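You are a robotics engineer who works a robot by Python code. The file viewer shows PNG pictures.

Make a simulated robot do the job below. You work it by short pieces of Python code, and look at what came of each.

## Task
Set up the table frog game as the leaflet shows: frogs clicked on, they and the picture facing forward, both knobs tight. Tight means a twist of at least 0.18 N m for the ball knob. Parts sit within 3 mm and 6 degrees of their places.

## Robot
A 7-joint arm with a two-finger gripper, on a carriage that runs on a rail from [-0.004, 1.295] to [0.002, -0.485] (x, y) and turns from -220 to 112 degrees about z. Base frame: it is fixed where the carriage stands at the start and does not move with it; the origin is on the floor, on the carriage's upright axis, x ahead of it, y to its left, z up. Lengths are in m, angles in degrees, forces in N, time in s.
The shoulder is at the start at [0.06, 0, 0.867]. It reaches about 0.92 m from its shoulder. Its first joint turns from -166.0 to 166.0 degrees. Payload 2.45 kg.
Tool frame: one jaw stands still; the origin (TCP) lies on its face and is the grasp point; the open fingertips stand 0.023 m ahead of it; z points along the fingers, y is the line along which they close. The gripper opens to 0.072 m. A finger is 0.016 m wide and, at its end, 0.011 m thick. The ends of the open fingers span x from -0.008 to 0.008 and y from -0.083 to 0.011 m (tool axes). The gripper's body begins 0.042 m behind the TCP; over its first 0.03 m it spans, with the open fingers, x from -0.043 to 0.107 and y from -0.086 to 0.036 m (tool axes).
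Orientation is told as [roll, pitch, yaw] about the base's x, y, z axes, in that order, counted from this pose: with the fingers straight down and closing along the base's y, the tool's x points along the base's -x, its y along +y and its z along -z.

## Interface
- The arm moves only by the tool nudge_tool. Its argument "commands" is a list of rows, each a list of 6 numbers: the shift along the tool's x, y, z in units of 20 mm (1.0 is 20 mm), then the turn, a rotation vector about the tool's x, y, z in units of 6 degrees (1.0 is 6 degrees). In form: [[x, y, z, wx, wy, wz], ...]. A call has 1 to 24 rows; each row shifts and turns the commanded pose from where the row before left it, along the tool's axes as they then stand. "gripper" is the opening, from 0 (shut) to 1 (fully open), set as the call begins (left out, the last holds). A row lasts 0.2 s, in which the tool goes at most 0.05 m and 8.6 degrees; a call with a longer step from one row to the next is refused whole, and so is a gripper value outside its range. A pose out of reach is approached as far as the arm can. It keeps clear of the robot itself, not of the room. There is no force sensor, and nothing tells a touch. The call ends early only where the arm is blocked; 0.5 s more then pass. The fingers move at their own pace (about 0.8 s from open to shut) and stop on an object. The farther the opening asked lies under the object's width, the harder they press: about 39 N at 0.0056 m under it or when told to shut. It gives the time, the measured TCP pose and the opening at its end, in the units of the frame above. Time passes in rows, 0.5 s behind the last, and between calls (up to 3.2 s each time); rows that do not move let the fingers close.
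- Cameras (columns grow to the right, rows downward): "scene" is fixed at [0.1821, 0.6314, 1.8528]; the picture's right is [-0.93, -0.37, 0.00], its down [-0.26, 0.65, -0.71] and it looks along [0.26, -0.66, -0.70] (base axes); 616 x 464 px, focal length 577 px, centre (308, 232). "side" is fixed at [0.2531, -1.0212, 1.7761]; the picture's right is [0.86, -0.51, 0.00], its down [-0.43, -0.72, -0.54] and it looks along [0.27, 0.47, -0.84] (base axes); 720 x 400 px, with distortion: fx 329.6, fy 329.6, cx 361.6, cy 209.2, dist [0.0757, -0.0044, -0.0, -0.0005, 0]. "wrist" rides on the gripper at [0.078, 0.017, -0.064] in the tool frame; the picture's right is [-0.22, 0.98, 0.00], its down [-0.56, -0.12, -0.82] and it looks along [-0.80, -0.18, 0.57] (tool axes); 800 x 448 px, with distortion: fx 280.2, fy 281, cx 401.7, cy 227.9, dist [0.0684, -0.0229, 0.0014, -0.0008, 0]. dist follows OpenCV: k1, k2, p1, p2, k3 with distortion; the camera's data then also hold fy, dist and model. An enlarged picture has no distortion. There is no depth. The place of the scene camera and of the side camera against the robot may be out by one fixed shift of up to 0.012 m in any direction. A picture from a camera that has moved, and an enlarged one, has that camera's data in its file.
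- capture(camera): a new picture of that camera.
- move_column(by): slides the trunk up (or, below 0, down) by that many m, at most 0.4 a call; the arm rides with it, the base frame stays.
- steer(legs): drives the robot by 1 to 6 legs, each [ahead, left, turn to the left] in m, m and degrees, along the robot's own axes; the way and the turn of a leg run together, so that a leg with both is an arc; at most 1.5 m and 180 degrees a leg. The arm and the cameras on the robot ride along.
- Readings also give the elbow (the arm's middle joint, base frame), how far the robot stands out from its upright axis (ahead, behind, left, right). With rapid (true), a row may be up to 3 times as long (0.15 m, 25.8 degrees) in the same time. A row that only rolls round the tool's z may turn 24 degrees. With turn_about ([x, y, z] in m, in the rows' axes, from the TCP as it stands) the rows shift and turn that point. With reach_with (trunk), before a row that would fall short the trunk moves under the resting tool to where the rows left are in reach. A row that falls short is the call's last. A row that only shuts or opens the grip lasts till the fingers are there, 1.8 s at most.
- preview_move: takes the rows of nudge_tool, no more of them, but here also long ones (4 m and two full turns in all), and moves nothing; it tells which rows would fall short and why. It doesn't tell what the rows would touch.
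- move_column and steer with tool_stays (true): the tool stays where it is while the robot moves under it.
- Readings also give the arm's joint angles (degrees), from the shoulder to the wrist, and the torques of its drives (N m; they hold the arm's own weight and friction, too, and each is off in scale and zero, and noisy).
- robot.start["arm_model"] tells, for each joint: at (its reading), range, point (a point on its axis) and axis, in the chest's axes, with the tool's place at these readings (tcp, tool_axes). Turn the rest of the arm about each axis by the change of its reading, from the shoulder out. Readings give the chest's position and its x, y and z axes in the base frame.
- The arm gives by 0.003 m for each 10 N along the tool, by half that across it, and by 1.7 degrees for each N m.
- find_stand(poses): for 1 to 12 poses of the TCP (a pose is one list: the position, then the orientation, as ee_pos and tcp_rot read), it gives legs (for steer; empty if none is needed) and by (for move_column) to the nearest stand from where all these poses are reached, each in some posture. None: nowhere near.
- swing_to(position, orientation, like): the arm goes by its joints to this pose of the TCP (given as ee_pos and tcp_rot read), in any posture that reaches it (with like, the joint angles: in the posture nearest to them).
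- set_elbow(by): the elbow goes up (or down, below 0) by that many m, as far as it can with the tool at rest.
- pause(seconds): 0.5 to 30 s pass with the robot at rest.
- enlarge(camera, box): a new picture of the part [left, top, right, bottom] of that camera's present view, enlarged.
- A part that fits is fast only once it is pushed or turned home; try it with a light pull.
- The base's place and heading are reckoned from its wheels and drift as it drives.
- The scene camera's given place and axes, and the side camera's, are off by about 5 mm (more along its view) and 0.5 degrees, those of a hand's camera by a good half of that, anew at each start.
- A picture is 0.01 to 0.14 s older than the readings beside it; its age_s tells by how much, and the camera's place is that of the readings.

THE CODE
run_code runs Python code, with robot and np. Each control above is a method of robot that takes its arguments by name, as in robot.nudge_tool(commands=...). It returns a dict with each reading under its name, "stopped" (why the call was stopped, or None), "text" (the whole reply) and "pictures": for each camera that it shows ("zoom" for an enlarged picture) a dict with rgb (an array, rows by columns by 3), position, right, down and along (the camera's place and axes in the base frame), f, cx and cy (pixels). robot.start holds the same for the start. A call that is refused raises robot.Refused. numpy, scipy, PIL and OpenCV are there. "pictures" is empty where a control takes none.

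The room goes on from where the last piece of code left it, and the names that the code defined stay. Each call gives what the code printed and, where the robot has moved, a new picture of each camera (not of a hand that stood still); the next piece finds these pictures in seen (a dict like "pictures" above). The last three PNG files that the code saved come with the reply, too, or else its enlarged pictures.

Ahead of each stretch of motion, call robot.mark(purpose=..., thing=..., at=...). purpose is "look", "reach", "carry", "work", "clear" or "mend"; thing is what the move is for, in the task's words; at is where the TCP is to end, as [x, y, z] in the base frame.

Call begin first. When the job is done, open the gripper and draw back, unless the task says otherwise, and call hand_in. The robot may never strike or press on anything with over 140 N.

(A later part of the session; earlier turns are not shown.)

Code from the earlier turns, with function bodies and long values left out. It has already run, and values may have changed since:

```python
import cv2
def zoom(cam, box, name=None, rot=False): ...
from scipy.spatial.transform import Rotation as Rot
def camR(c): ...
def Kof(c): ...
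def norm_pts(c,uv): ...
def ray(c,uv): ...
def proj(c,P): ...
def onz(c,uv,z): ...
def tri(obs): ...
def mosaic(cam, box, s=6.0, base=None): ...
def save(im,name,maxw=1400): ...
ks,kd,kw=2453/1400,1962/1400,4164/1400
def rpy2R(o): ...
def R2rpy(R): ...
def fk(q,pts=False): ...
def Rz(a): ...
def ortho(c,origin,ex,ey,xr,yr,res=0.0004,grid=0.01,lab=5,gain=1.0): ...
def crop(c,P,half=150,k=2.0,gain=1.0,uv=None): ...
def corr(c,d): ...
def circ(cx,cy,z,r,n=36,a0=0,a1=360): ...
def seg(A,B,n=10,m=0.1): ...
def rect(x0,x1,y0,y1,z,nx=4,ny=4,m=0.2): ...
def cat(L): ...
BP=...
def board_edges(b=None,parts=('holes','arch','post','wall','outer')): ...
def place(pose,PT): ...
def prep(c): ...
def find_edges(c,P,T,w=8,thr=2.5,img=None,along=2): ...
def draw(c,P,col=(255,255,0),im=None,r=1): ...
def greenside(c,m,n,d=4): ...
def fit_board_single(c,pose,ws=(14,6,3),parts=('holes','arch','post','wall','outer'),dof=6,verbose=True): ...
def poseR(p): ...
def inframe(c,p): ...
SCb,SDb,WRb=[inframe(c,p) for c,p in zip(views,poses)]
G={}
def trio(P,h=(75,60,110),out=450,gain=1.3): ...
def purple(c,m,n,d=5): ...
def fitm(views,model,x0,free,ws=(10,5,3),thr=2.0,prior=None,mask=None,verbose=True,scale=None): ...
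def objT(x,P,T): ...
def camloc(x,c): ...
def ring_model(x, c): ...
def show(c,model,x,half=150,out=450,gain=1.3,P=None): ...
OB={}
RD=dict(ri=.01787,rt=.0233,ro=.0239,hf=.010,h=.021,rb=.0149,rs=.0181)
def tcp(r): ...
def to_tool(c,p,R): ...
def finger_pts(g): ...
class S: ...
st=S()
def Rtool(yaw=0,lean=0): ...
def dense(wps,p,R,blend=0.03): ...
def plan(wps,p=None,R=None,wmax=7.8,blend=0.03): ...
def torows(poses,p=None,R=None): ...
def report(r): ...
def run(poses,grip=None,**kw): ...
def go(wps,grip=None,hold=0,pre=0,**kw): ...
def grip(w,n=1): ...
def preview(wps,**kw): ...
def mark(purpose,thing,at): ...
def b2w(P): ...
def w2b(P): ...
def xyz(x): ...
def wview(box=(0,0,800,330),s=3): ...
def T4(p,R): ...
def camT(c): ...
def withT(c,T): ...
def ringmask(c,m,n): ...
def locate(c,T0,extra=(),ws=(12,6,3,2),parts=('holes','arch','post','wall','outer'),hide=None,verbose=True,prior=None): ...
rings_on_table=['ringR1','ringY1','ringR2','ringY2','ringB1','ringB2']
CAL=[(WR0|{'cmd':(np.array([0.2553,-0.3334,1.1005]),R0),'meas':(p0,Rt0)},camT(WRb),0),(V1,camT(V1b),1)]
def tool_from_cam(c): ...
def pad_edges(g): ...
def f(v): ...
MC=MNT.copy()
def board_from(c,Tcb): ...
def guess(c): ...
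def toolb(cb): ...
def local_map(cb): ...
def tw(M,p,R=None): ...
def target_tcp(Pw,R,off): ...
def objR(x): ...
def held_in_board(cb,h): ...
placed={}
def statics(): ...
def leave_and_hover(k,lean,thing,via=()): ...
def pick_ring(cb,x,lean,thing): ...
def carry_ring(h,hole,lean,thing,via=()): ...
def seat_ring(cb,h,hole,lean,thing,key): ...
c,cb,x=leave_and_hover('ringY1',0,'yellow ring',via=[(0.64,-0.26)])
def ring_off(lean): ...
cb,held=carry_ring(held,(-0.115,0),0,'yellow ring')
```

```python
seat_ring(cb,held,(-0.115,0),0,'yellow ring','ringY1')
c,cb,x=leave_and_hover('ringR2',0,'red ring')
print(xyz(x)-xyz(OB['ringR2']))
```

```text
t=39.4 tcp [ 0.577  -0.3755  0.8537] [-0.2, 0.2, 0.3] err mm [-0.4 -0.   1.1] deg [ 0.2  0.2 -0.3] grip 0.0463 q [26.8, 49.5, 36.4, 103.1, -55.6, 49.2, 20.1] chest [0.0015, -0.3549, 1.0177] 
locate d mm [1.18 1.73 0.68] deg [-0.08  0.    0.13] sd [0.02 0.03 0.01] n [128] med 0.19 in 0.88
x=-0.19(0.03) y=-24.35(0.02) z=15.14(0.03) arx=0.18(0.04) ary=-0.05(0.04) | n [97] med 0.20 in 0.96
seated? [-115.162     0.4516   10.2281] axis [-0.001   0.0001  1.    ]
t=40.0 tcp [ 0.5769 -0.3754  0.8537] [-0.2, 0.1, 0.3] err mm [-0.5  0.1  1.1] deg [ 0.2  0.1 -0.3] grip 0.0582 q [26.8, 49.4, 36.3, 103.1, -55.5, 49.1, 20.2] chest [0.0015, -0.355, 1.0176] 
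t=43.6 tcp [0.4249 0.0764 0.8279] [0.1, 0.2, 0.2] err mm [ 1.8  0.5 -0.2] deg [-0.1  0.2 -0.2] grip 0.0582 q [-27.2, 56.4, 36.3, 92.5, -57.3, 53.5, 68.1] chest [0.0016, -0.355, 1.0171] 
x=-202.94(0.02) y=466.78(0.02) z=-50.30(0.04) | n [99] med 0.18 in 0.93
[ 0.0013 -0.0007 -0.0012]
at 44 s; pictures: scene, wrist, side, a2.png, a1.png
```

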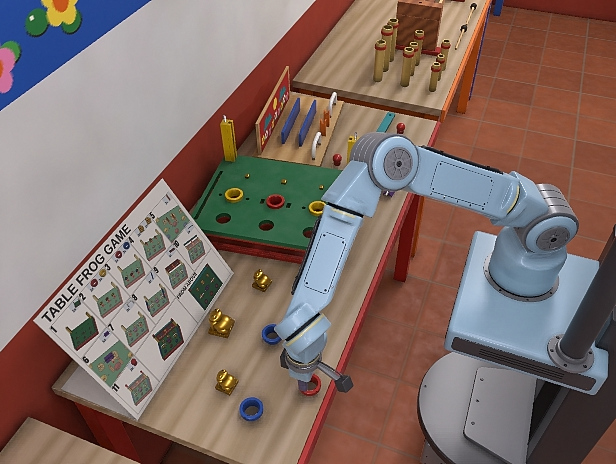

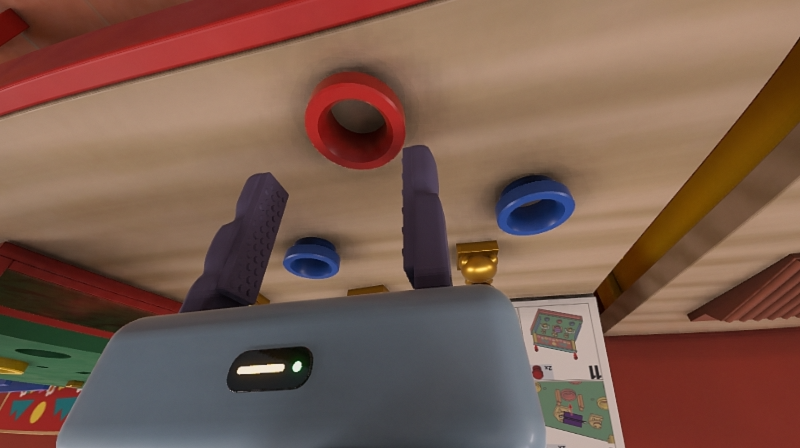

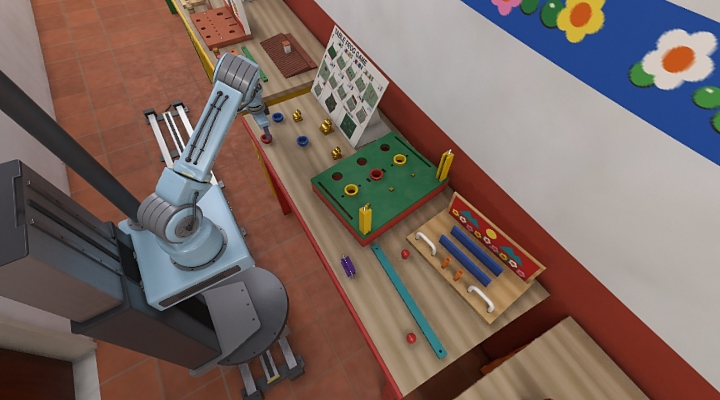

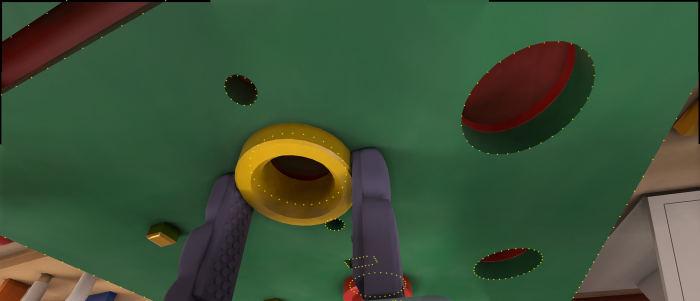

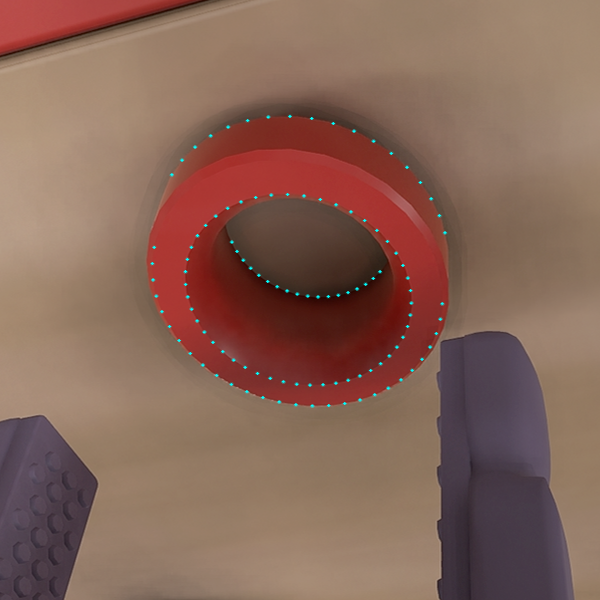

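```python
held=pick_ring(cb,x,0,'red ring'); rings_on_table.remove('ringR2')
cb,held=carry_ring(held,(0,0.085),0,'red ring')
```

```text
t=44.9 tcp [0.4233 0.0753 0.7951] [0.1, 0.3, 0.1] err mm [ 1.  -1.9 -0.2] deg [-0.1  0.3 -0.1] grip 0.0582 q [-28.5, 59.6, 34.2, 92.0, -58.1, 50.1, 70.5] chest [0.0016, -0.3555, 1.0159] 
t=45.9 tcp [0.4233 0.0753 0.795 ] [0.1, 0.2, 0.1] err mm [ 1.  -1.9 -0.3] deg [-0.1  0.2 -0.1] grip 0.0464 q [-28.5, 59.6, 34.2, 92.0, -58.1, 50.1, 70.5] chest [0.0016, -0.3555, 1.0159] 
x=0.40(0.02) y=-24.33(0.01) z=14.73(0.03) | n [109] med 0.22 in 0.93
15 rows: every row is in reach
t=49.3 tcp [ 0.6824 -0.2755  0.8732] [0.1, 0.2, 0.2] err mm [ 1.6 -0.7 -1.5] deg [-0.1  0.2 -0.2] grip 0.0464 q [11.7, 58.7, 36.5, 75.0, -55.3, 68.3, 12.0] chest [0.0005, -0.355, 1.0159] 
locate d mm [ 1.47  0.19 -0.77] deg [-0.07  0.05  0.09] sd [0.07 0.08 0.04] n [106, 94, 60, 0] med 0.35 in 0.80
x=0.39(0.02) y=-24.32(0.02) z=14.75(0.03) arx=-0.18(0.04) ary=-0.12(0.03) | n [106] med 0.20 in 0.95
ring in board [ 1.6718 85.4861 30.5253] axis [-0.003  0.001  1.   ]
at 49 s; pictures: scene, wrist, side, a1.png
```

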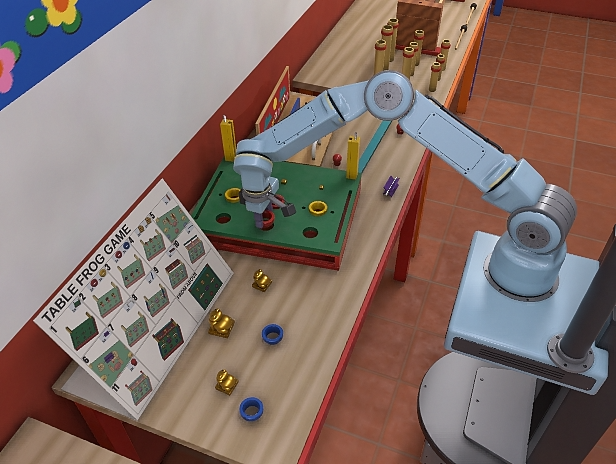

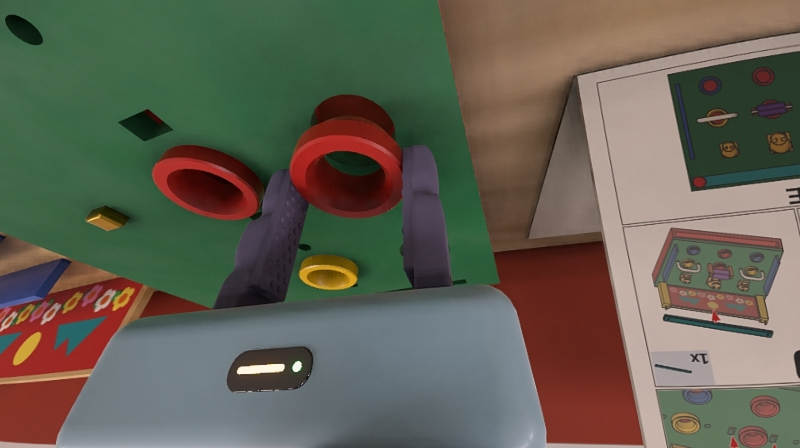

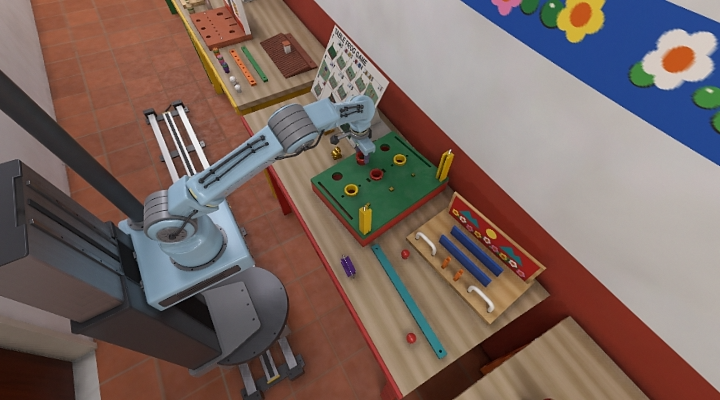

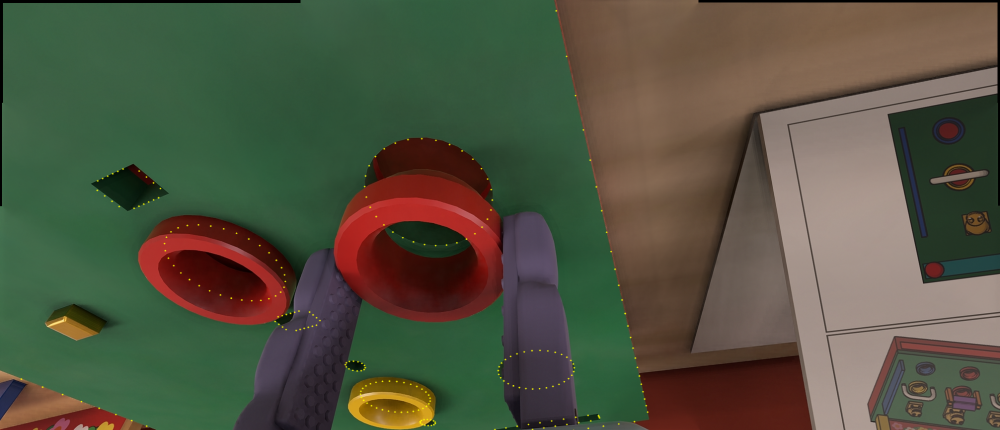

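```python
W0=robot.start['pictures']['wrist']; W0b=withT(W0,camT(WRb))
Pt,e=tri([(SCb,np.array((146,423))*ks),(W0b,(540.5,346))]); print('leaflet top near corner',b2w(Pt),e,'foot',b2w(G['leafletFoot']))
S0b=withT(robot.start['pictures']['scene'],camT(SCb))
Pt2,e=tri([(S0b,(33,320)),(W0b,(787,336))]); print('leaflet top far corner',b2w(Pt2),e)
Pt3,e=tri([(SCb,np.array((61,1249))*ks),(W0b,(750,176))]); print('leaflet foot far',b2w(Pt3),e)
def seat_ring(cb,h,hole,lean,thing,key):
    R=Rtool(0,lean); M=local_map(cb); t=target_tcp(tw(M,[hole[0],hole[1],0.010])[0],R,xyz(h))
    mark('carry',thing,t)
    go([(t+[0,0,0.013],R,0.008),(t+[0,0,-0.0015],R,0.006)],blend=0.002)
    c=wview((60,0,740,290)); cb=locate(c,guess(c),[(ring_model,v) for k,v in placed.items() if k.startswith('ring')]); h=fitm([withT(c,MC)],ring_model,h,['x','y','z','arx','ary'],ws=(8,5,3))
    T=held_in_board(cb,h); print('seated?',T[:3,3]*1000,'axis',T[:3,2])
    save(draw(cb,board_edges()[0]),'a2.png',700)
    assert np.linalg.norm(T[:3,3]-[hole[0],hole[1],0.010])<0.0015, 'not seated'
    placed[key]=dict(RD,x=hole[0],y=hole[1],z=0.010)
seat_ring(cb,held,(0,0.085),0,'red ring','ringR2')
c,cb,x=leave_and_hover('ringB1',15,'blue ring')
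print(xyz(x)-xyz(OB['ringB1']))
```

```text
leaflet top near corner [ 0.8637 -0.1722  1.0261] [0.6, 0.6] foot [ 0.7164 -0.1721  0.7664]
leaflet top far corner [0.8675 0.2466 1.025 ] [1.9, 1.9]
leaflet foot far [0.7173 0.246  0.7653] [0.6, 0.6]
t=50.6 tcp [ 0.6815 -0.2773  0.8531] [0.0, 0.1, 0.1] err mm [ 2.3 -1.8  0.4] deg [ 0.   0.1 -0.1] grip 0.0464 q [11.4, 60.2, 35.7, 75.7, -55.5, 65.6, 13.6] chest [0.0003, -0.355, 1.016] 
locate d mm [ 0.76 -0.49 -0.6 ] deg [-0.15 -0.01  0.12] sd [0.06 0.08 0.04] n [60, 83, 16, 0] med 0.25 in 0.90
x=0.35(0.03) y=-24.34(0.02) z=14.78(0.03) arx=-0.21(0.04) ary=-0.12(0.03) | n [96] med 0.16 in 0.97
seated? [ 0.3245 84.9201  9.9486] axis [-0.0045  0.0032  1.    ]
t=51.2 tcp [ 0.6815 -0.2773  0.8531] [0.0, 0.1, 0.1] err mm [ 2.3 -1.8  0.4] deg [ 0.   0.1 -0.1] grip 0.0584 q [11.4, 60.2, 35.7, 75.8, -55.5, 65.5, 13.7] chest [0.0003, -0.355, 1.0159] 
t=54.1 tcp [ 0.5428 -0.0105  0.8274] [0.2, -14.9, -0.2] err mm [ 1.   0.5 -1.8] deg [-0.1  0.1  0.2] grip 0.0584 q [-20.8, 53.6, 27.2, 94.6, -68.6, 42.2, 73.0] chest [0.0005, -0.3549, 1.0156] 
x=-92.62(0.03) y=363.28(0.02) z=-50.37(0.03) | n [107] med 0.20 in 0.94
[ 0.0014 -0.0003 -0.0012]
at 54 s; pictures: scene, wrist, side, a2.png, a1.png
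```

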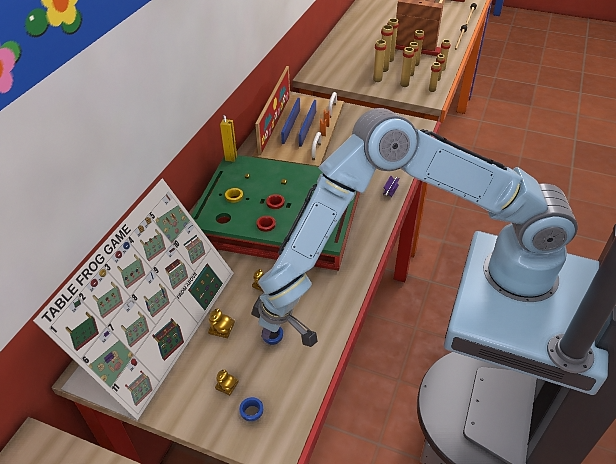

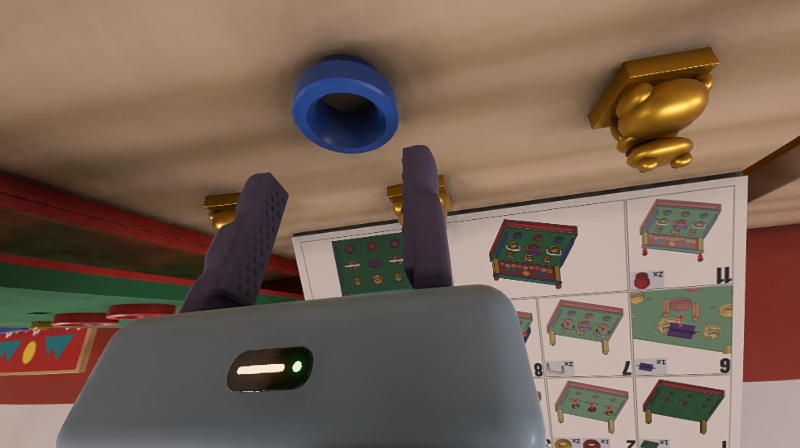

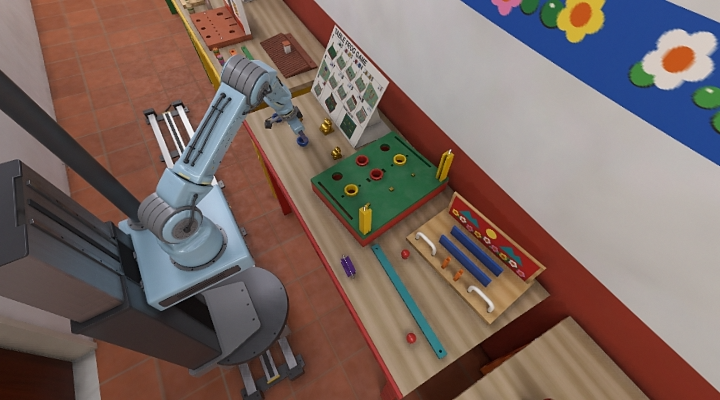

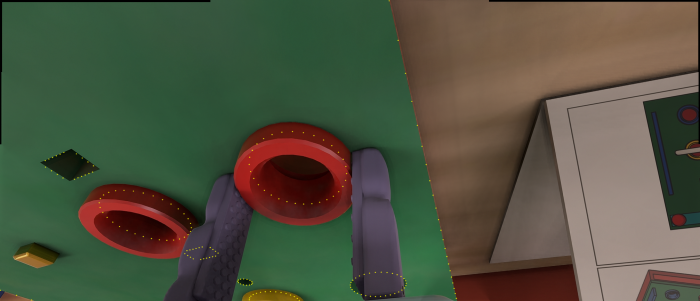

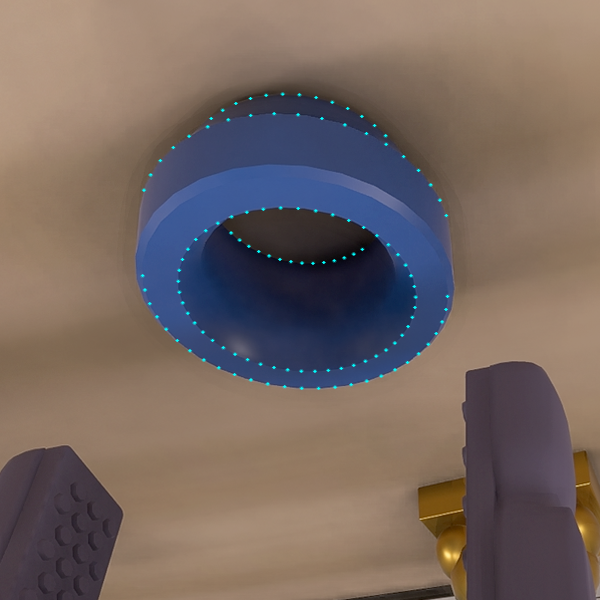

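```python
held=pick_ring(cb,x,15,'blue ring'); rings_on_table.remove('ringB1')
cb,held=carry_ring(held,(0.115,0.085),15,'blue ring',via=[(0.70,-0.235)])
```

```text
t=54.9 tcp [ 0.5442 -0.0123  0.7972] [0.2, -14.9, -0.2] err mm [ 2.3 -0.8 -0.5] deg [-0.1  0.1  0.2] grip 0.0584 q [-21.4, 56.8, 25.9, 94.3, -71.7, 39.7, 77.0] chest [0.0004, -0.355, 1.016] 
t=56.0 tcp [ 0.5444 -0.0122  0.7969] [0.2, -14.9, -0.2] err mm [ 2.5 -0.7 -0.8] deg [-0.1  0.1  0.2] grip 0.0461 q [-21.4, 56.8, 25.9, 94.2, -71.8, 39.6, 77.0] chest [0.0005, -0.3549, 1.016] 
x=-0.00(0.03) y=-24.19(0.02) z=17.80(0.04) | n [93] med 0.26 in 0.99
13 rows: every row is in reach
t=59.1 tcp [ 0.7922 -0.2585  0.8752] [0.2, -14.9, -0.2] err mm [ 2.6 -0.2 -2. ] deg [-0.1  0.1  0.2] grip 0.0461 q [4.6, 68.0, 34.3, 51.5, -58.7, 64.4, 9.8] chest [0.0013, -0.3563, 1.0175] 
locate d mm [0.16 0.6  0.19] deg [-0.15  0.23 -0.01] sd [0.13 0.11 0.1 ] n [85, 0, 92, 0, 0] med 0.42 in 0.71
x=0.04(0.02) y=-24.14(0.01) z=17.75(0.03) arx=-0.27(0.04) ary=-0.01(0.03) | n [101] med 0.15 in 0.99
ring in board [118.0877  86.5036  28.5386] axis [-0.0016  0.0013  1.    ]
at 59 s; pictures: scene, wrist, side, a1.png
```

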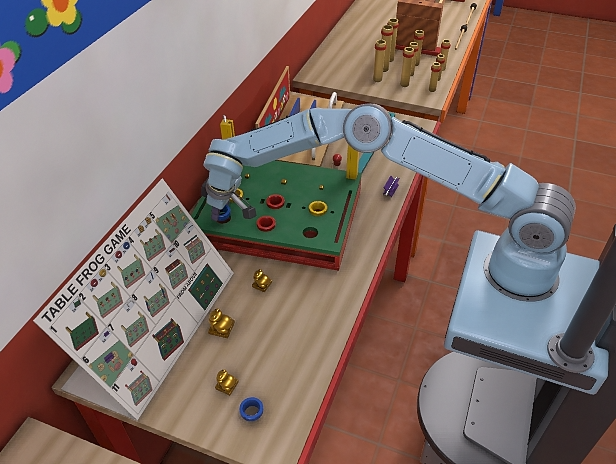

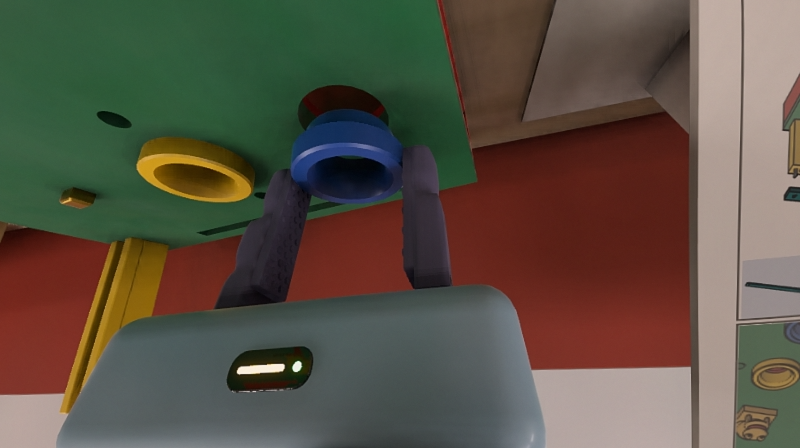

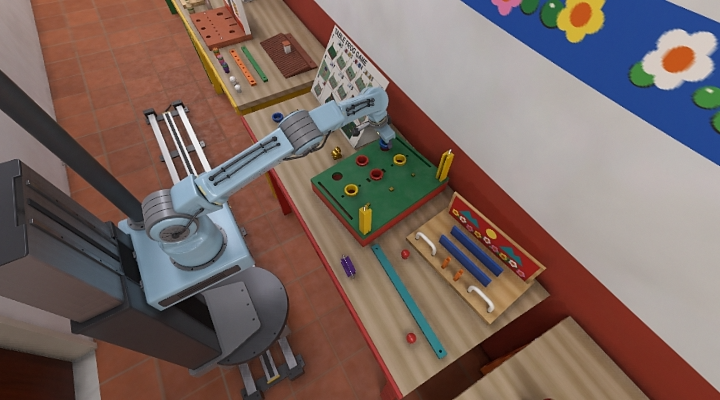

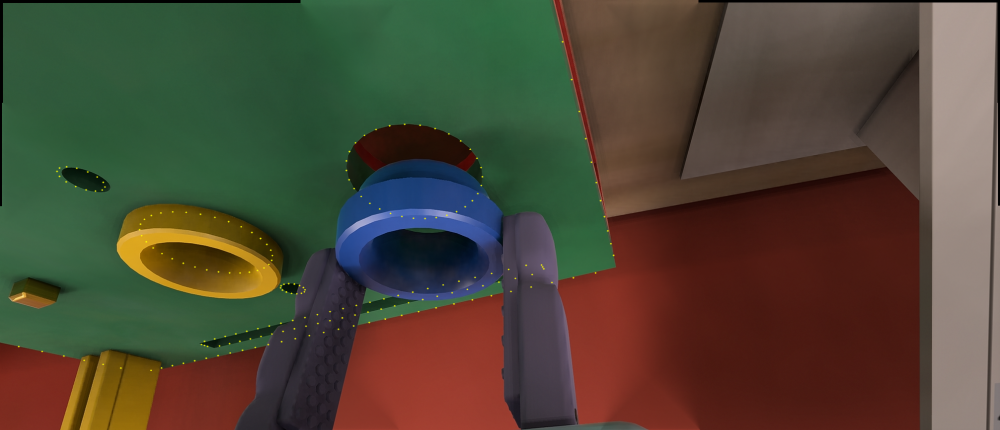

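```python
def hide_rings(P):
    m=np.zeros(len(P),bool)
    for k,v in placed.items():
        if k.startswith('ring'): m|=np.linalg.norm(P[:,:2]-xyz(v)[:2],axis=1)<0.026
    return m
def hide_graze(c):
    def h(P):
        m=hide_rings(P); cp=c['position']
        # outer edges seen nearly edge-on from outside
        m|=(np.abs(P[:,1]-BP['oy1'])<1e-6)&(cp[1]>BP['oy1']-0.005)&(cp[1]<BP['oy1']+0.06)
        m|=(np.abs(P[:,0]+BP['ox'])<1e-6)&(cp[0]<-BP['ox']+0.005)&(cp[0]>-BP['ox']-0.06)
        return m
    return h
def loc(c,extra=(),ws=(12,6,3,2),hide2=None,**kw):
    T0=guess(c); hg=hide_graze(withT(c,T0))
    h=hg if hide2 is None else (lambda P: hg(P)|hide2(P))
    return locate(c,T0,extra,ws=ws,hide=h,**kw)
c=CAL[-1][0]
cb=loc(c,ws=(20,10,5,3,2)); CAL[-1]=(c,camT(cb),1)
print(held_in_board(cb,held)[:3,3]*1000)
x2=fitm([cb],ring_model,placed['ringY2'],['x','y','z'],ws=(6,3))
save(draw(cb,board_edges()[0]),'a1.png',1400)
for c_,T,_ in CAL:
    B=board_from(c_,T); print(B[:3,3],np.degrees(Rot.from_matrix(B[:3,:3]).as_rotvec()).round(2), (tool_from_cam(c_)[:3,3]-c_['cmd'][0])*1000)
```

```text
locate d mm [ 0.57  1.56 -0.72] deg [0.02 0.05 0.16] sd [0.03 0.03 0.03] n [86] med 0.11 in 0.95
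[117.3828  86.8157  29.4266]
x=114.44(0.03) y=-0.61(0.06) z=10.14(0.03) | n [93] med 0.18 in 0.97
[ 0.6918 -0.3825  0.8287] [-0.1   0.05  8.32] [ 0.0076  0.1191 -0.096 ]
[ 0.6912 -0.3822  0.8283] [-0.15  0.08  8.38] [-1.2922 -5.4418 -0.5063]
[ 0.6927 -0.3836  0.8284] [-0.1   0.09  8.3 ] [-0.1566 -0.7603 -1.1096]
[ 0.6921 -0.3852  0.8276] [-0.08  0.11  8.37] [ 0.4468 -0.7774 -1.6757]
[ 0.6939 -0.3852  0.8286] [-0.14  0.03  8.15] [ 2.1994 -0.7573 -0.6814]
[ 0.6916 -0.384   0.8284] [-0.03  0.08  8.36] [ 0.2121 -0.7851 -0.1521]
[ 0.6927 -0.3849  0.8294] [-0.08  0.1   8.32] [ 1.5752 -0.9421 -0.0963]
[ 0.6927 -0.3839  0.8287] [-0.17  0.03  8.31] [ 2.2151  1.3948 -2.1847]
at 59 s; pictures: a1.png
```

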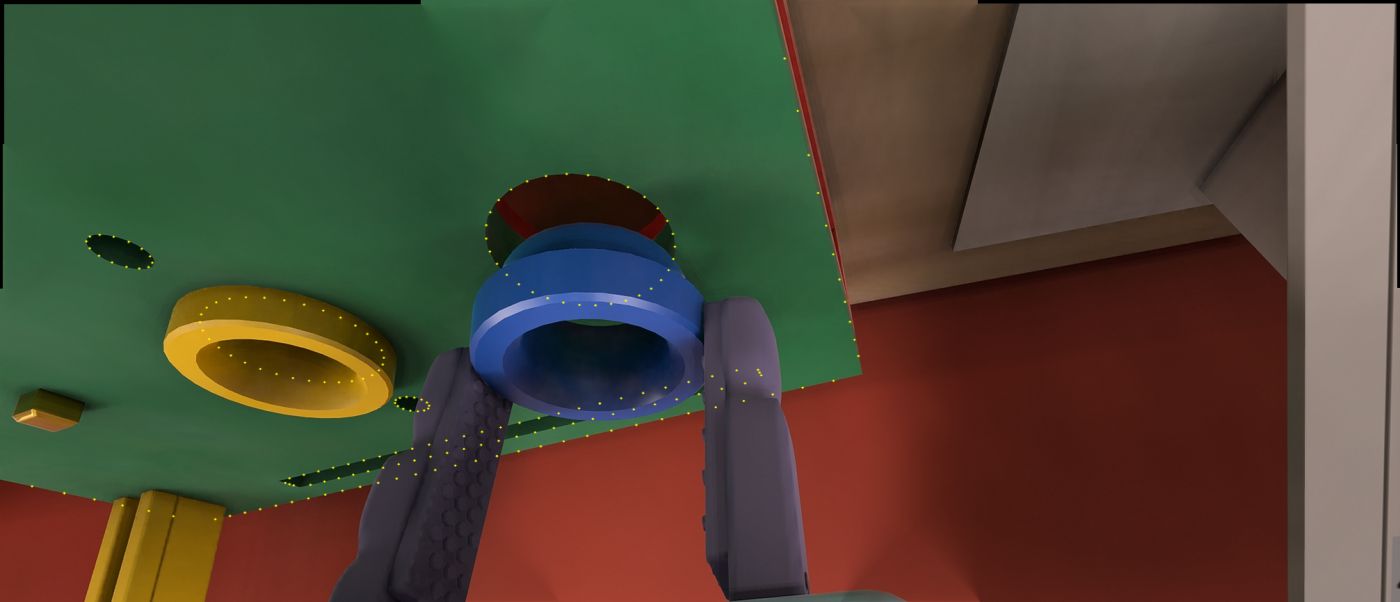

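```python
def seat_ring(cb,h,hole,lean,thing,key):
    R=Rtool(0,lean); M=local_map(cb); t=target_tcp(tw(M,[hole[0],hole[1],0.010])[0],R,xyz(h))
    mark('carry',thing,t)
    go([(t+[0,0,0.013],R,0.008),(t+[0,0,-0.0015],R,0.006)],blend=0.002)
    c=wview((60,0,740,290)); placed[key]=dict(RD,x=hole[0],y=hole[1],z=0.010)
    cb=loc(c,ws=(20,10,5,3,2)); h=fitm([withT(c,MC)],ring_model,h,['x','y','z','arx','ary'],ws=(8,5,3))
    T=held_in_board(cb,h); print('seated?',T[:3,3]*1000,'axis',T[:3,2])
    save(draw(cb,board_edges()[0]),'a2.png',700)
    assert np.linalg.norm(T[:3,3]-[hole[0],hole[1],0.010])<0.0015, 'not seated'
def carry_ring(h,hole,lean,thing,via=()):
    R=Rtool(0,lean); t=target_tcp(b2w([hole[0],hole[1],0.010]),R,xyz(h)); z=0.895
    mark('carry',thing,t)
    wps=[(np.r_[st.p[:2],z],None)]+[(np.r_[v,z],R) for v in via]+[(np.r_[t[:2],z],R),(t+[0,0,0.020],R,0.02)]
    r=preview(wps,blend=0.025)
    if 'every row' not in r['text']: raise RuntimeError('reach')
    go(wps,blend=0.025)
    c=wview((60,0,740,290)); cb=loc(c,ws=(20,10,5,3,2)); CAL.append((c,camT(cb),1))
    h=fitm([withT(c,MC)],ring_model,h,['x','y','z','arx','ary'],ws=(8,5,3))
    T=held_in_board(cb,h); print('ring in board',T[:3,3]*1000,'axis',T[:3,2])
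    save(draw(cb,board_edges()[0]),'a1.png',1000)
    return cb,h
seat_ring(cb,held,(0.115,0.085),15,'blue ring','ringB1')
BW=np.array([0.6923,-0.384,0.8286,8.3])
c,cb,x=leave_and_hover('ringB2',0,'blue ring',via=[(0.68,-0.225)])
print(xyz(x)-xyz(OB['ringB2']))
```

```text
t=60.3 tcp [ 0.7901 -0.2613  0.8565] [0.2, -14.9, -0.2] err mm [ 2.6 -0.7  0.2] deg [-0.1  0.1  0.2] grip 0.0461 q [5.0, 69.0, 33.8, 53.0, -58.7, 61.6, 11.5] chest [0.0012, -0.3564, 1.0176] 
locate d mm [ 0.6   0.77 -0.64] deg [-0.02  0.12  0.15] sd [0.2  0.09 0.14] n [66] med 0.07 in 0.95
x=-0.02(0.03) y=-24.16(0.02) z=17.81(0.04) arx=-0.32(0.04) ary=-0.10(0.04) | n [78] med 0.13 in 1.00
seated? [114.8207  84.3041   9.9388] axis [-0.0019 -0.0004  1.    ]
t=60.8 tcp [ 0.7884 -0.2611  0.8546] [0.2, -14.9, -0.2] err mm [ 0.9 -0.5 -1.7] deg [-0.1  0.1  0.2] grip 0.0579 q [5.0, 69.1, 33.8, 53.1, -58.7, 61.5, 11.6] chest [0.0012, -0.3563, 1.0175] 
t=64.8 tcp [0.5124 0.1696 0.8254] [0.0, 0.1, 0.0] err mm [ 1.1 -0.4 -1.2] deg [0.  0.1 0. ] grip 0.0579 q [-37.0, 71.8, 33.7, 50.8, -57.2, 77.4, 43.5] chest [0.0013, -0.3563, 1.0171] 
x=-100.44(0.03) y=548.93(0.02) z=-49.34(0.05) | n [94] med 0.23 in 0.91
[ 0.0024  0.0004 -0.0002]
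at 65 s; pictures: scene, wrist, side, a2.png, a1.png
```

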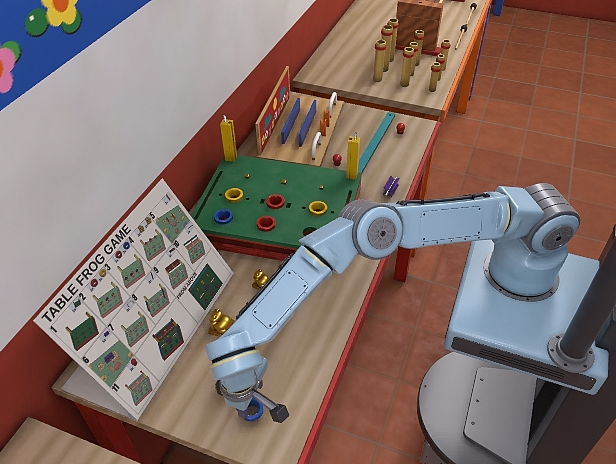

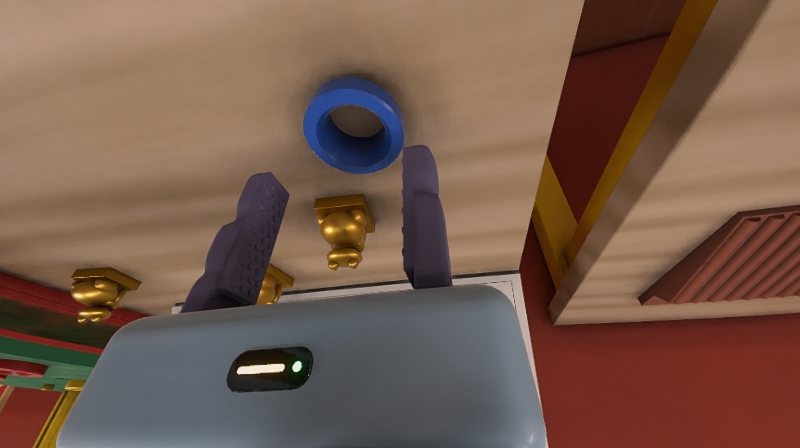

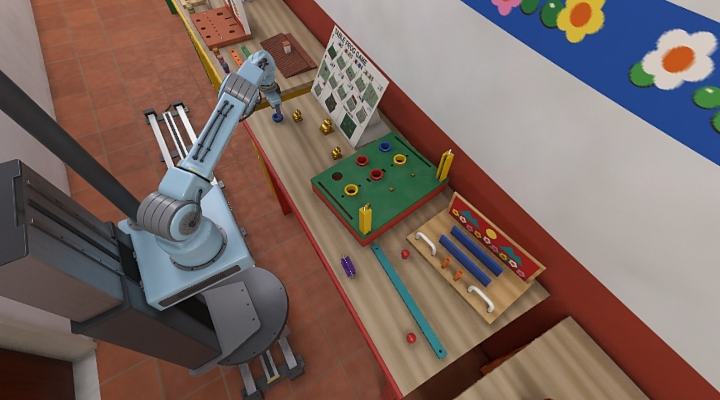

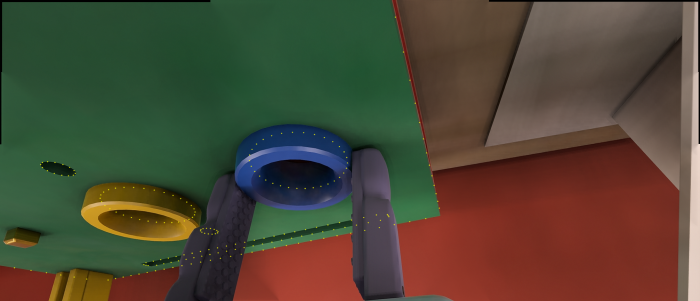

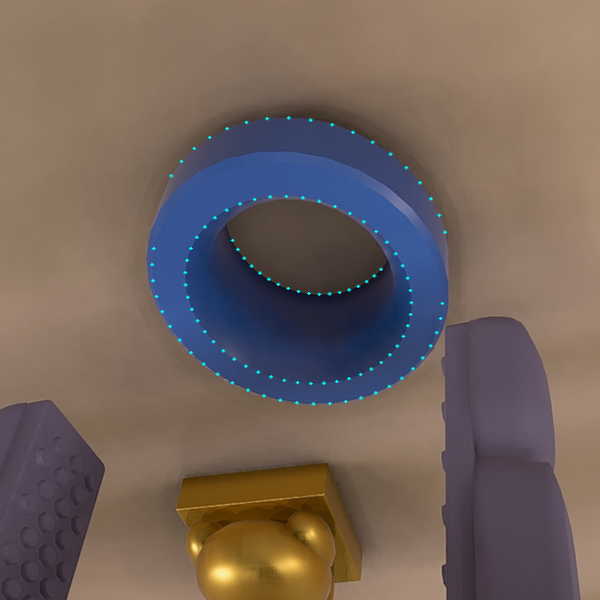

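```python
held=pick_ring(cb,x,0,'blue ring'); rings_on_table.remove('ringB2')
cb,held=carry_ring(held,(-0.115,0.085),0,'blue ring')
def box_edges(x0,x1,y0,y1,z0,z1,cl,n=(10,10,4),m=0.12,ang=0.12):
    """edges of a box that are visible from cl (local coordinates)"""
    lo=np.array([x0,y0,z0]);hi=np.array([x1,y1,z1]);L=[];V=[]
    for ax in range(3):
        o=[i for i in range(3) if i!=ax]
        for s0 in (0,1):
            for s1 in (0,1):
                A=lo.copy();A[o[0]]=(lo,hi)[s0][o[0]];A[o[1]]=(lo,hi)[s1][o[1]];B=A.copy();B[ax]=hi[ax]
                P,T=seg(A,B,n[ax],m); d=cl-P; d/=np.linalg.norm(d,axis=1,keepdims=True)
                f0=d[:,o[0]]*(2*s0-1); f1=d[:,o[1]]*(2*s1-1)
                L.append((P,T)); V.append((np.maximum(f0,f1)>ang)&~((np.minimum(f0,f1)>-0.02)&(np.minimum(f0,f1)<ang)))
    P,T=cat(L); return P,T,np.concatenate(V)
def hits_ell(P,cl,cen,rad):
    a=(P-cen)/rad; b=(cl-cen)/rad; d=b-a; t=np.clip(-(a*d).sum(1)/(d*d).sum(1),0,1); return np.linalg.norm(a+t[:,None]*d,axis=1)<1
def frog_model(x,c):
    # origin: centre of the base's bottom face, +x = facing
    cl=camloc(x,c); w=x['w']; P,T,V=box_edges(-x['l']/2,x['l']/2,-w/2,w/2,0,x['h'],cl,(14,14,4))
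    s=w/0.04
    V&=~hits_ell(P,cl,np.array([-0.002,0,x['h']+0.012*s]),np.array([0.021,0.0215,0.017])*s)
    V&=~hits_ell(P,cl,np.array([0.010,0,x['h']+0.028*s]),np.array([0.016,0.019,0.014])*s)
    return objT(x,P,T)+(V,)
def cl_from(c,P,half,uv,out=450):  # click in the earlier trio picture
    cc=crop(c,P,half,out/2/half); return cc,uv
fr={}
cks={'frog1':(G['frog1']+[0,0,.005],90,[(80,308),(268,388),(380,238)]),'frog2':(G['frog2']+[0,0,.008],110,[(71,358),(305,413),(394,218)]),'frog3':(G['frog3']+[0,0,.005],100,[(78,333),(272,417),(390,232)])}
for k,(P,hh,uv) in cks.items():
    cc=crop(SCb,P,hh,225/hh); Q=onz(cc,uv,-0.070)
    a=np.degrees(np.arctan2(*(Q[0]-Q[1])[1::-1])); cen=(Q[0]+Q[2])/2
    x=dict(x=cen[0],y=cen[1],z=-0.070,a=a,l=np.linalg.norm(Q[0]-Q[1]),w=np.linalg.norm(Q[2]-Q[1]),h=0.010)
    fr[k]=fitm([SCb,SDb,WRb],frog_model,x,['x','y','z','a','l','w','h'],ws=(5,3,2))
save(np.vstack([np.hstack([cv2.resize(show(c,frog_model,fr[k],h,P=xyz(fr[k])+[0,0,.015]),(400,400)) for c,h in zip((SCb,SDb,WRb),(110,70,160))]) for k in fr]),'a2.png')
```

```text
t=65.7 tcp [0.513  0.1694 0.7951] [0.0, 0.0, 0.1] err mm [ 1.3 -0.9 -0.7] deg [ 0.   0.  -0.1] grip 0.0579 q [-36.6, 74.9, 35.1, 50.3, -59.3, 75.3, 45.2] chest [0.0013, -0.3549, 1.018] 
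t=66.9 tcp [0.5131 0.1695 0.795 ] [0.0, 0.0, 0.1] err mm [ 1.4 -0.8 -0.8] deg [ 0.   0.  -0.1] grip 0.0458 q [-36.7, 74.9, 35.0, 50.4, -59.3, 75.2, 45.2] chest [0.0014, -0.3549, 1.0179] 
x=-0.16(0.02) y=-24.24(0.01) z=14.97(0.03) | n [95] med 0.15 in 0.95
16 rows: every row is in reach
t=70.5 tcp [ 0.5677 -0.294   0.8738] [0.0, 0.0, 0.1] err mm [ 1.6 -1.7  0.2] deg [ 0.   0.  -0.1] grip 0.0458 q [19.5, 47.3, 38.8, 104.6, -55.4, 50.7, 29.0] chest [0.0013, -0.355, 1.0178] 
locate d mm [-1.93  0.07 -0.33] deg [0.07 0.04 0.14] sd [0.04 0.04 0.02] n [81] med 0.11 in 0.85
x=-0.15(0.02) y=-24.21(0.02) z=14.95(0.03) arx=0.03(0.04) ary=-0.07(0.03) | n [107] med 0.18 in 0.96
ring in board [-114.6326   83.6189   30.1828] axis [-0.0019 -0.0015  1.    ]
x=-25.24(0.03) y=220.10(0.02) z=-69.83(0.04) a=-14.24(0.07) l=35.27(0.05) w=35.74(0.05) h=10.31(0.04) | n [72, 67, 70] med 0.18 in 0.95
x=27.68(0.04) y=364.33(0.02) z=-69.95(0.05) a=-1.80(0.07) l=46.13(0.07) w=46.53(0.06) h=10.16(0.05) | n [73, 72, 72] med 0.28 in 0.94
x=-32.83(0.05) y=501.53(0.03) z=-69.97(0.07) a=-11.74(0.12) l=35.31(0.07) w=35.69(0.09) h=10.21(0.06) | n [73, 68, 68] med 0.37 in 0.98
at 71 s; pictures: scene, wrist, side, a1.png, a2.png
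```

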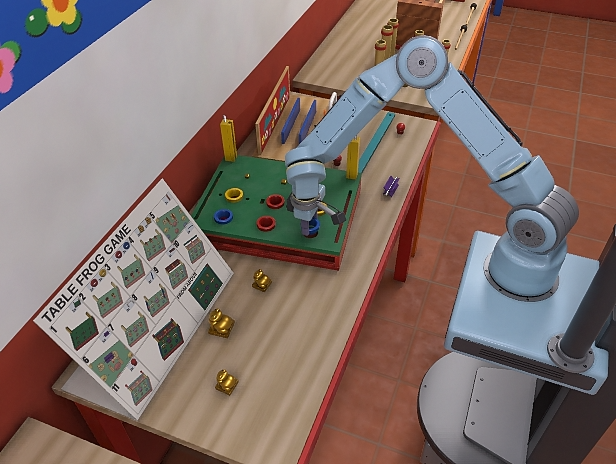

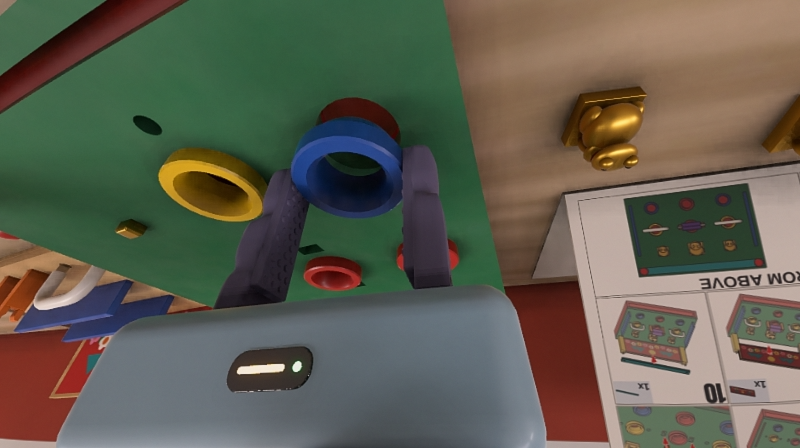

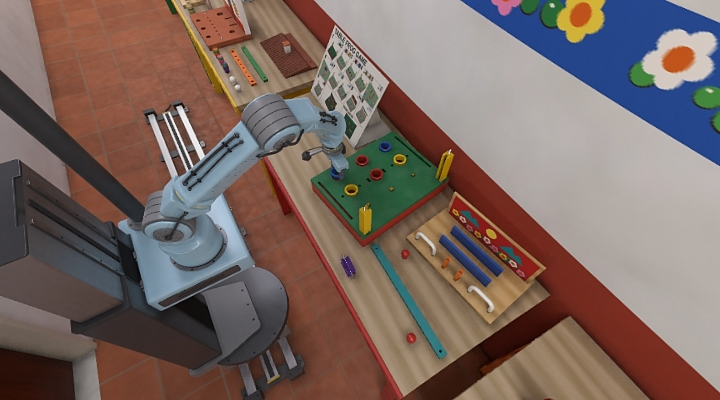

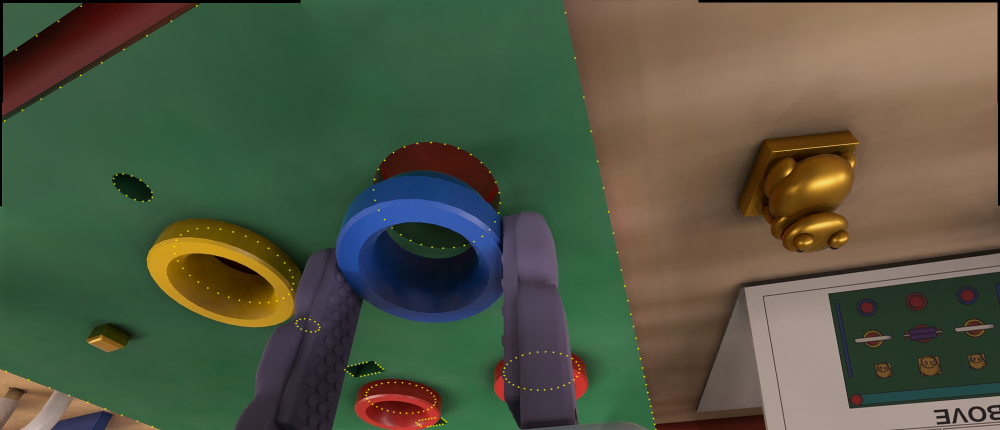

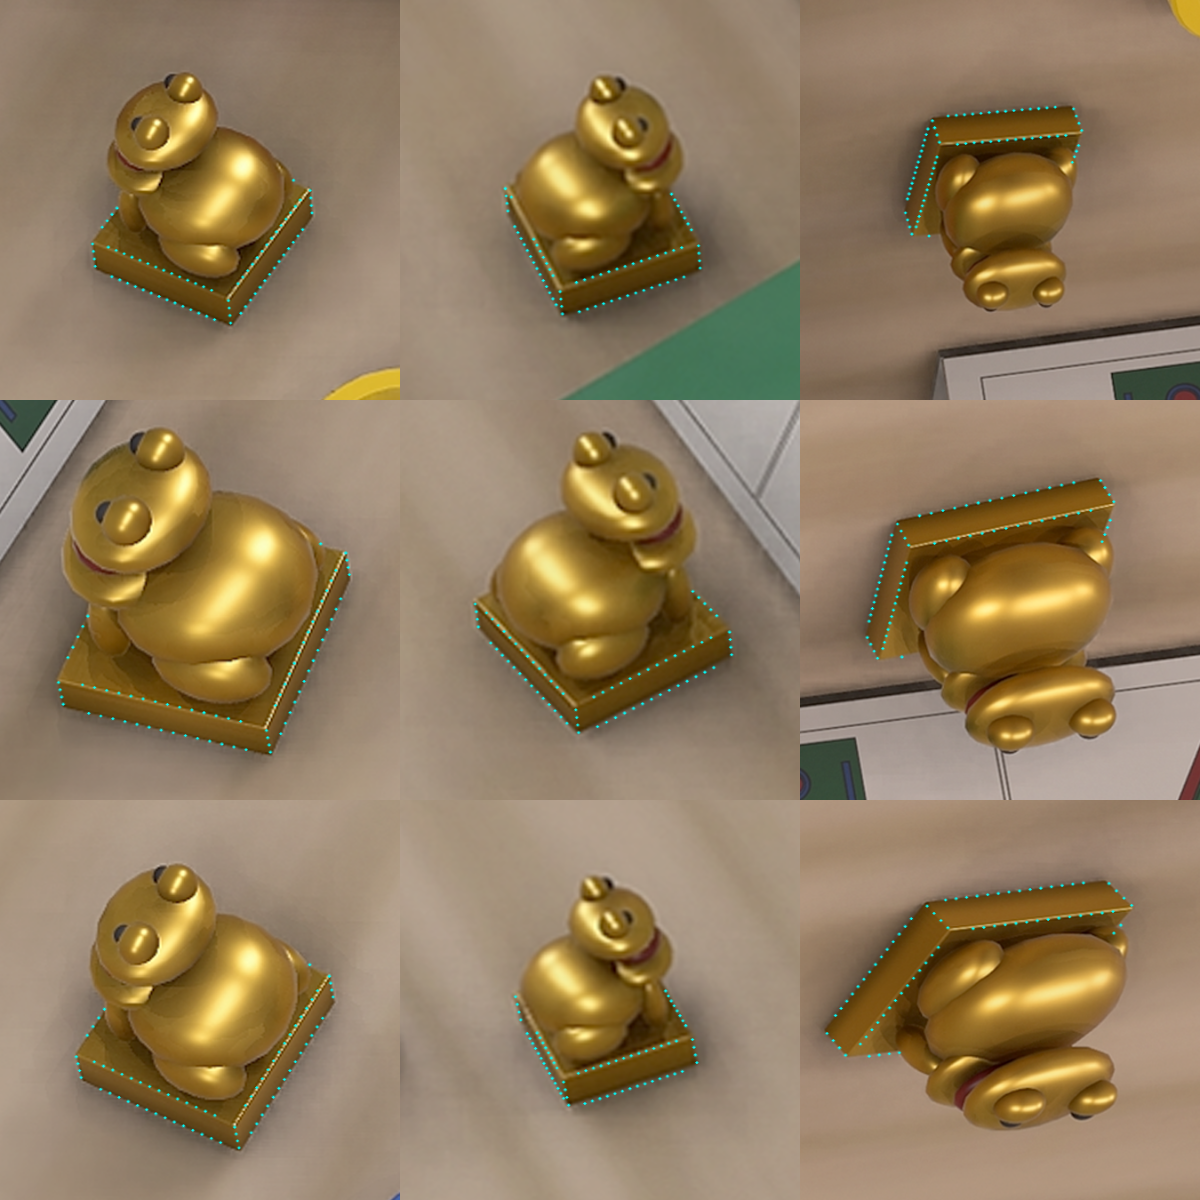

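```python
seat_ring(cb,held,(-0.115,0.085),0,'blue ring','ringB2')
k='frog2'; cs=[crop(c,xyz(fr[k])+[0,0,.015],h,200/h) for c,h in zip((SCb,SDb,WRb),(110,70,160))]
for nm,uv in {'eyeR':[(161,50),(232,93),(210,335)],'eyeL':[(128,122),(191,48),(294,318)]}.items():
    P,e=tri(list(zip(cs,uv))); print(nm,objR(fr[k]).T@(P-xyz(fr[k]))*1000,e)
def jump(p,R): return robot.preview_move(commands=torows([(np.array(p,float),R)]))['text']
for xx in (0.775,0.78,0.785,0.79,0.795,0.80):
    print(xx,jump([xx,-0.355,0.84],Rtool(98,0)))
ims=[]
for c in (SCb,SDb,WRb):
    Rf=objR(fr[k]); ims.append(ortho(c,xyz(fr[k]),Rf[:,0],[0,0,1],(-0.04,0.04),(-0.005,0.075),0.0002,0.005,2,1.3))
save(np.hstack(ims[:2]),'a1.png')
```

```text
t=71.7 tcp [ 0.5657 -0.2927  0.8526] [0.0, 0.0, 0.1] err mm [ 0.2 -1.7  0.7] deg [ 0.   0.  -0.1] grip 0.0458 q [18.2, 49.1, 37.1, 104.9, -56.3, 48.2, 31.2] chest [0.0011, -0.355, 1.0178] 
locate d mm [-1.46 -1.37  0.19] deg [-0.23  0.25  0.06] sd [0.18 0.14 0.07] n [43] med 0.27 in 0.74
x=-0.16(0.03) y=-24.21(0.02) z=14.93(0.03) arx=0.06(0.04) ary=0.02(0.04) | n [98] med 0.18 in 0.96
seated? [-114.8347   84.8145    9.814 ] axis [-0.0047 -0.0008  1.    ]
eyeR [ 7.58   -9.2418 52.5244] [0.3, 0.3, 0.5]
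eyeL [ 7.5591  9.7006 52.5919] [0.4, 0.7, 0.5]
0.775 every row is in reach
0.78 every row is in reach
0.785 every row is in reach
0.79 every row is in reach
0.795 every row is in reach
0.8 would fall short: row 1 (row 1: the arm is stretched; short by 0.006 m and 2.0 degrees; no clear posture reaches the last pose from here; it does with the tool turned by [4.0, -30.0, 0.0] degrees about the base axes; with reach_with the robot looks for a place from which the rows are in reach)
at 72 s; pictures: scene, wrist, side, a2.png, a1.png
```

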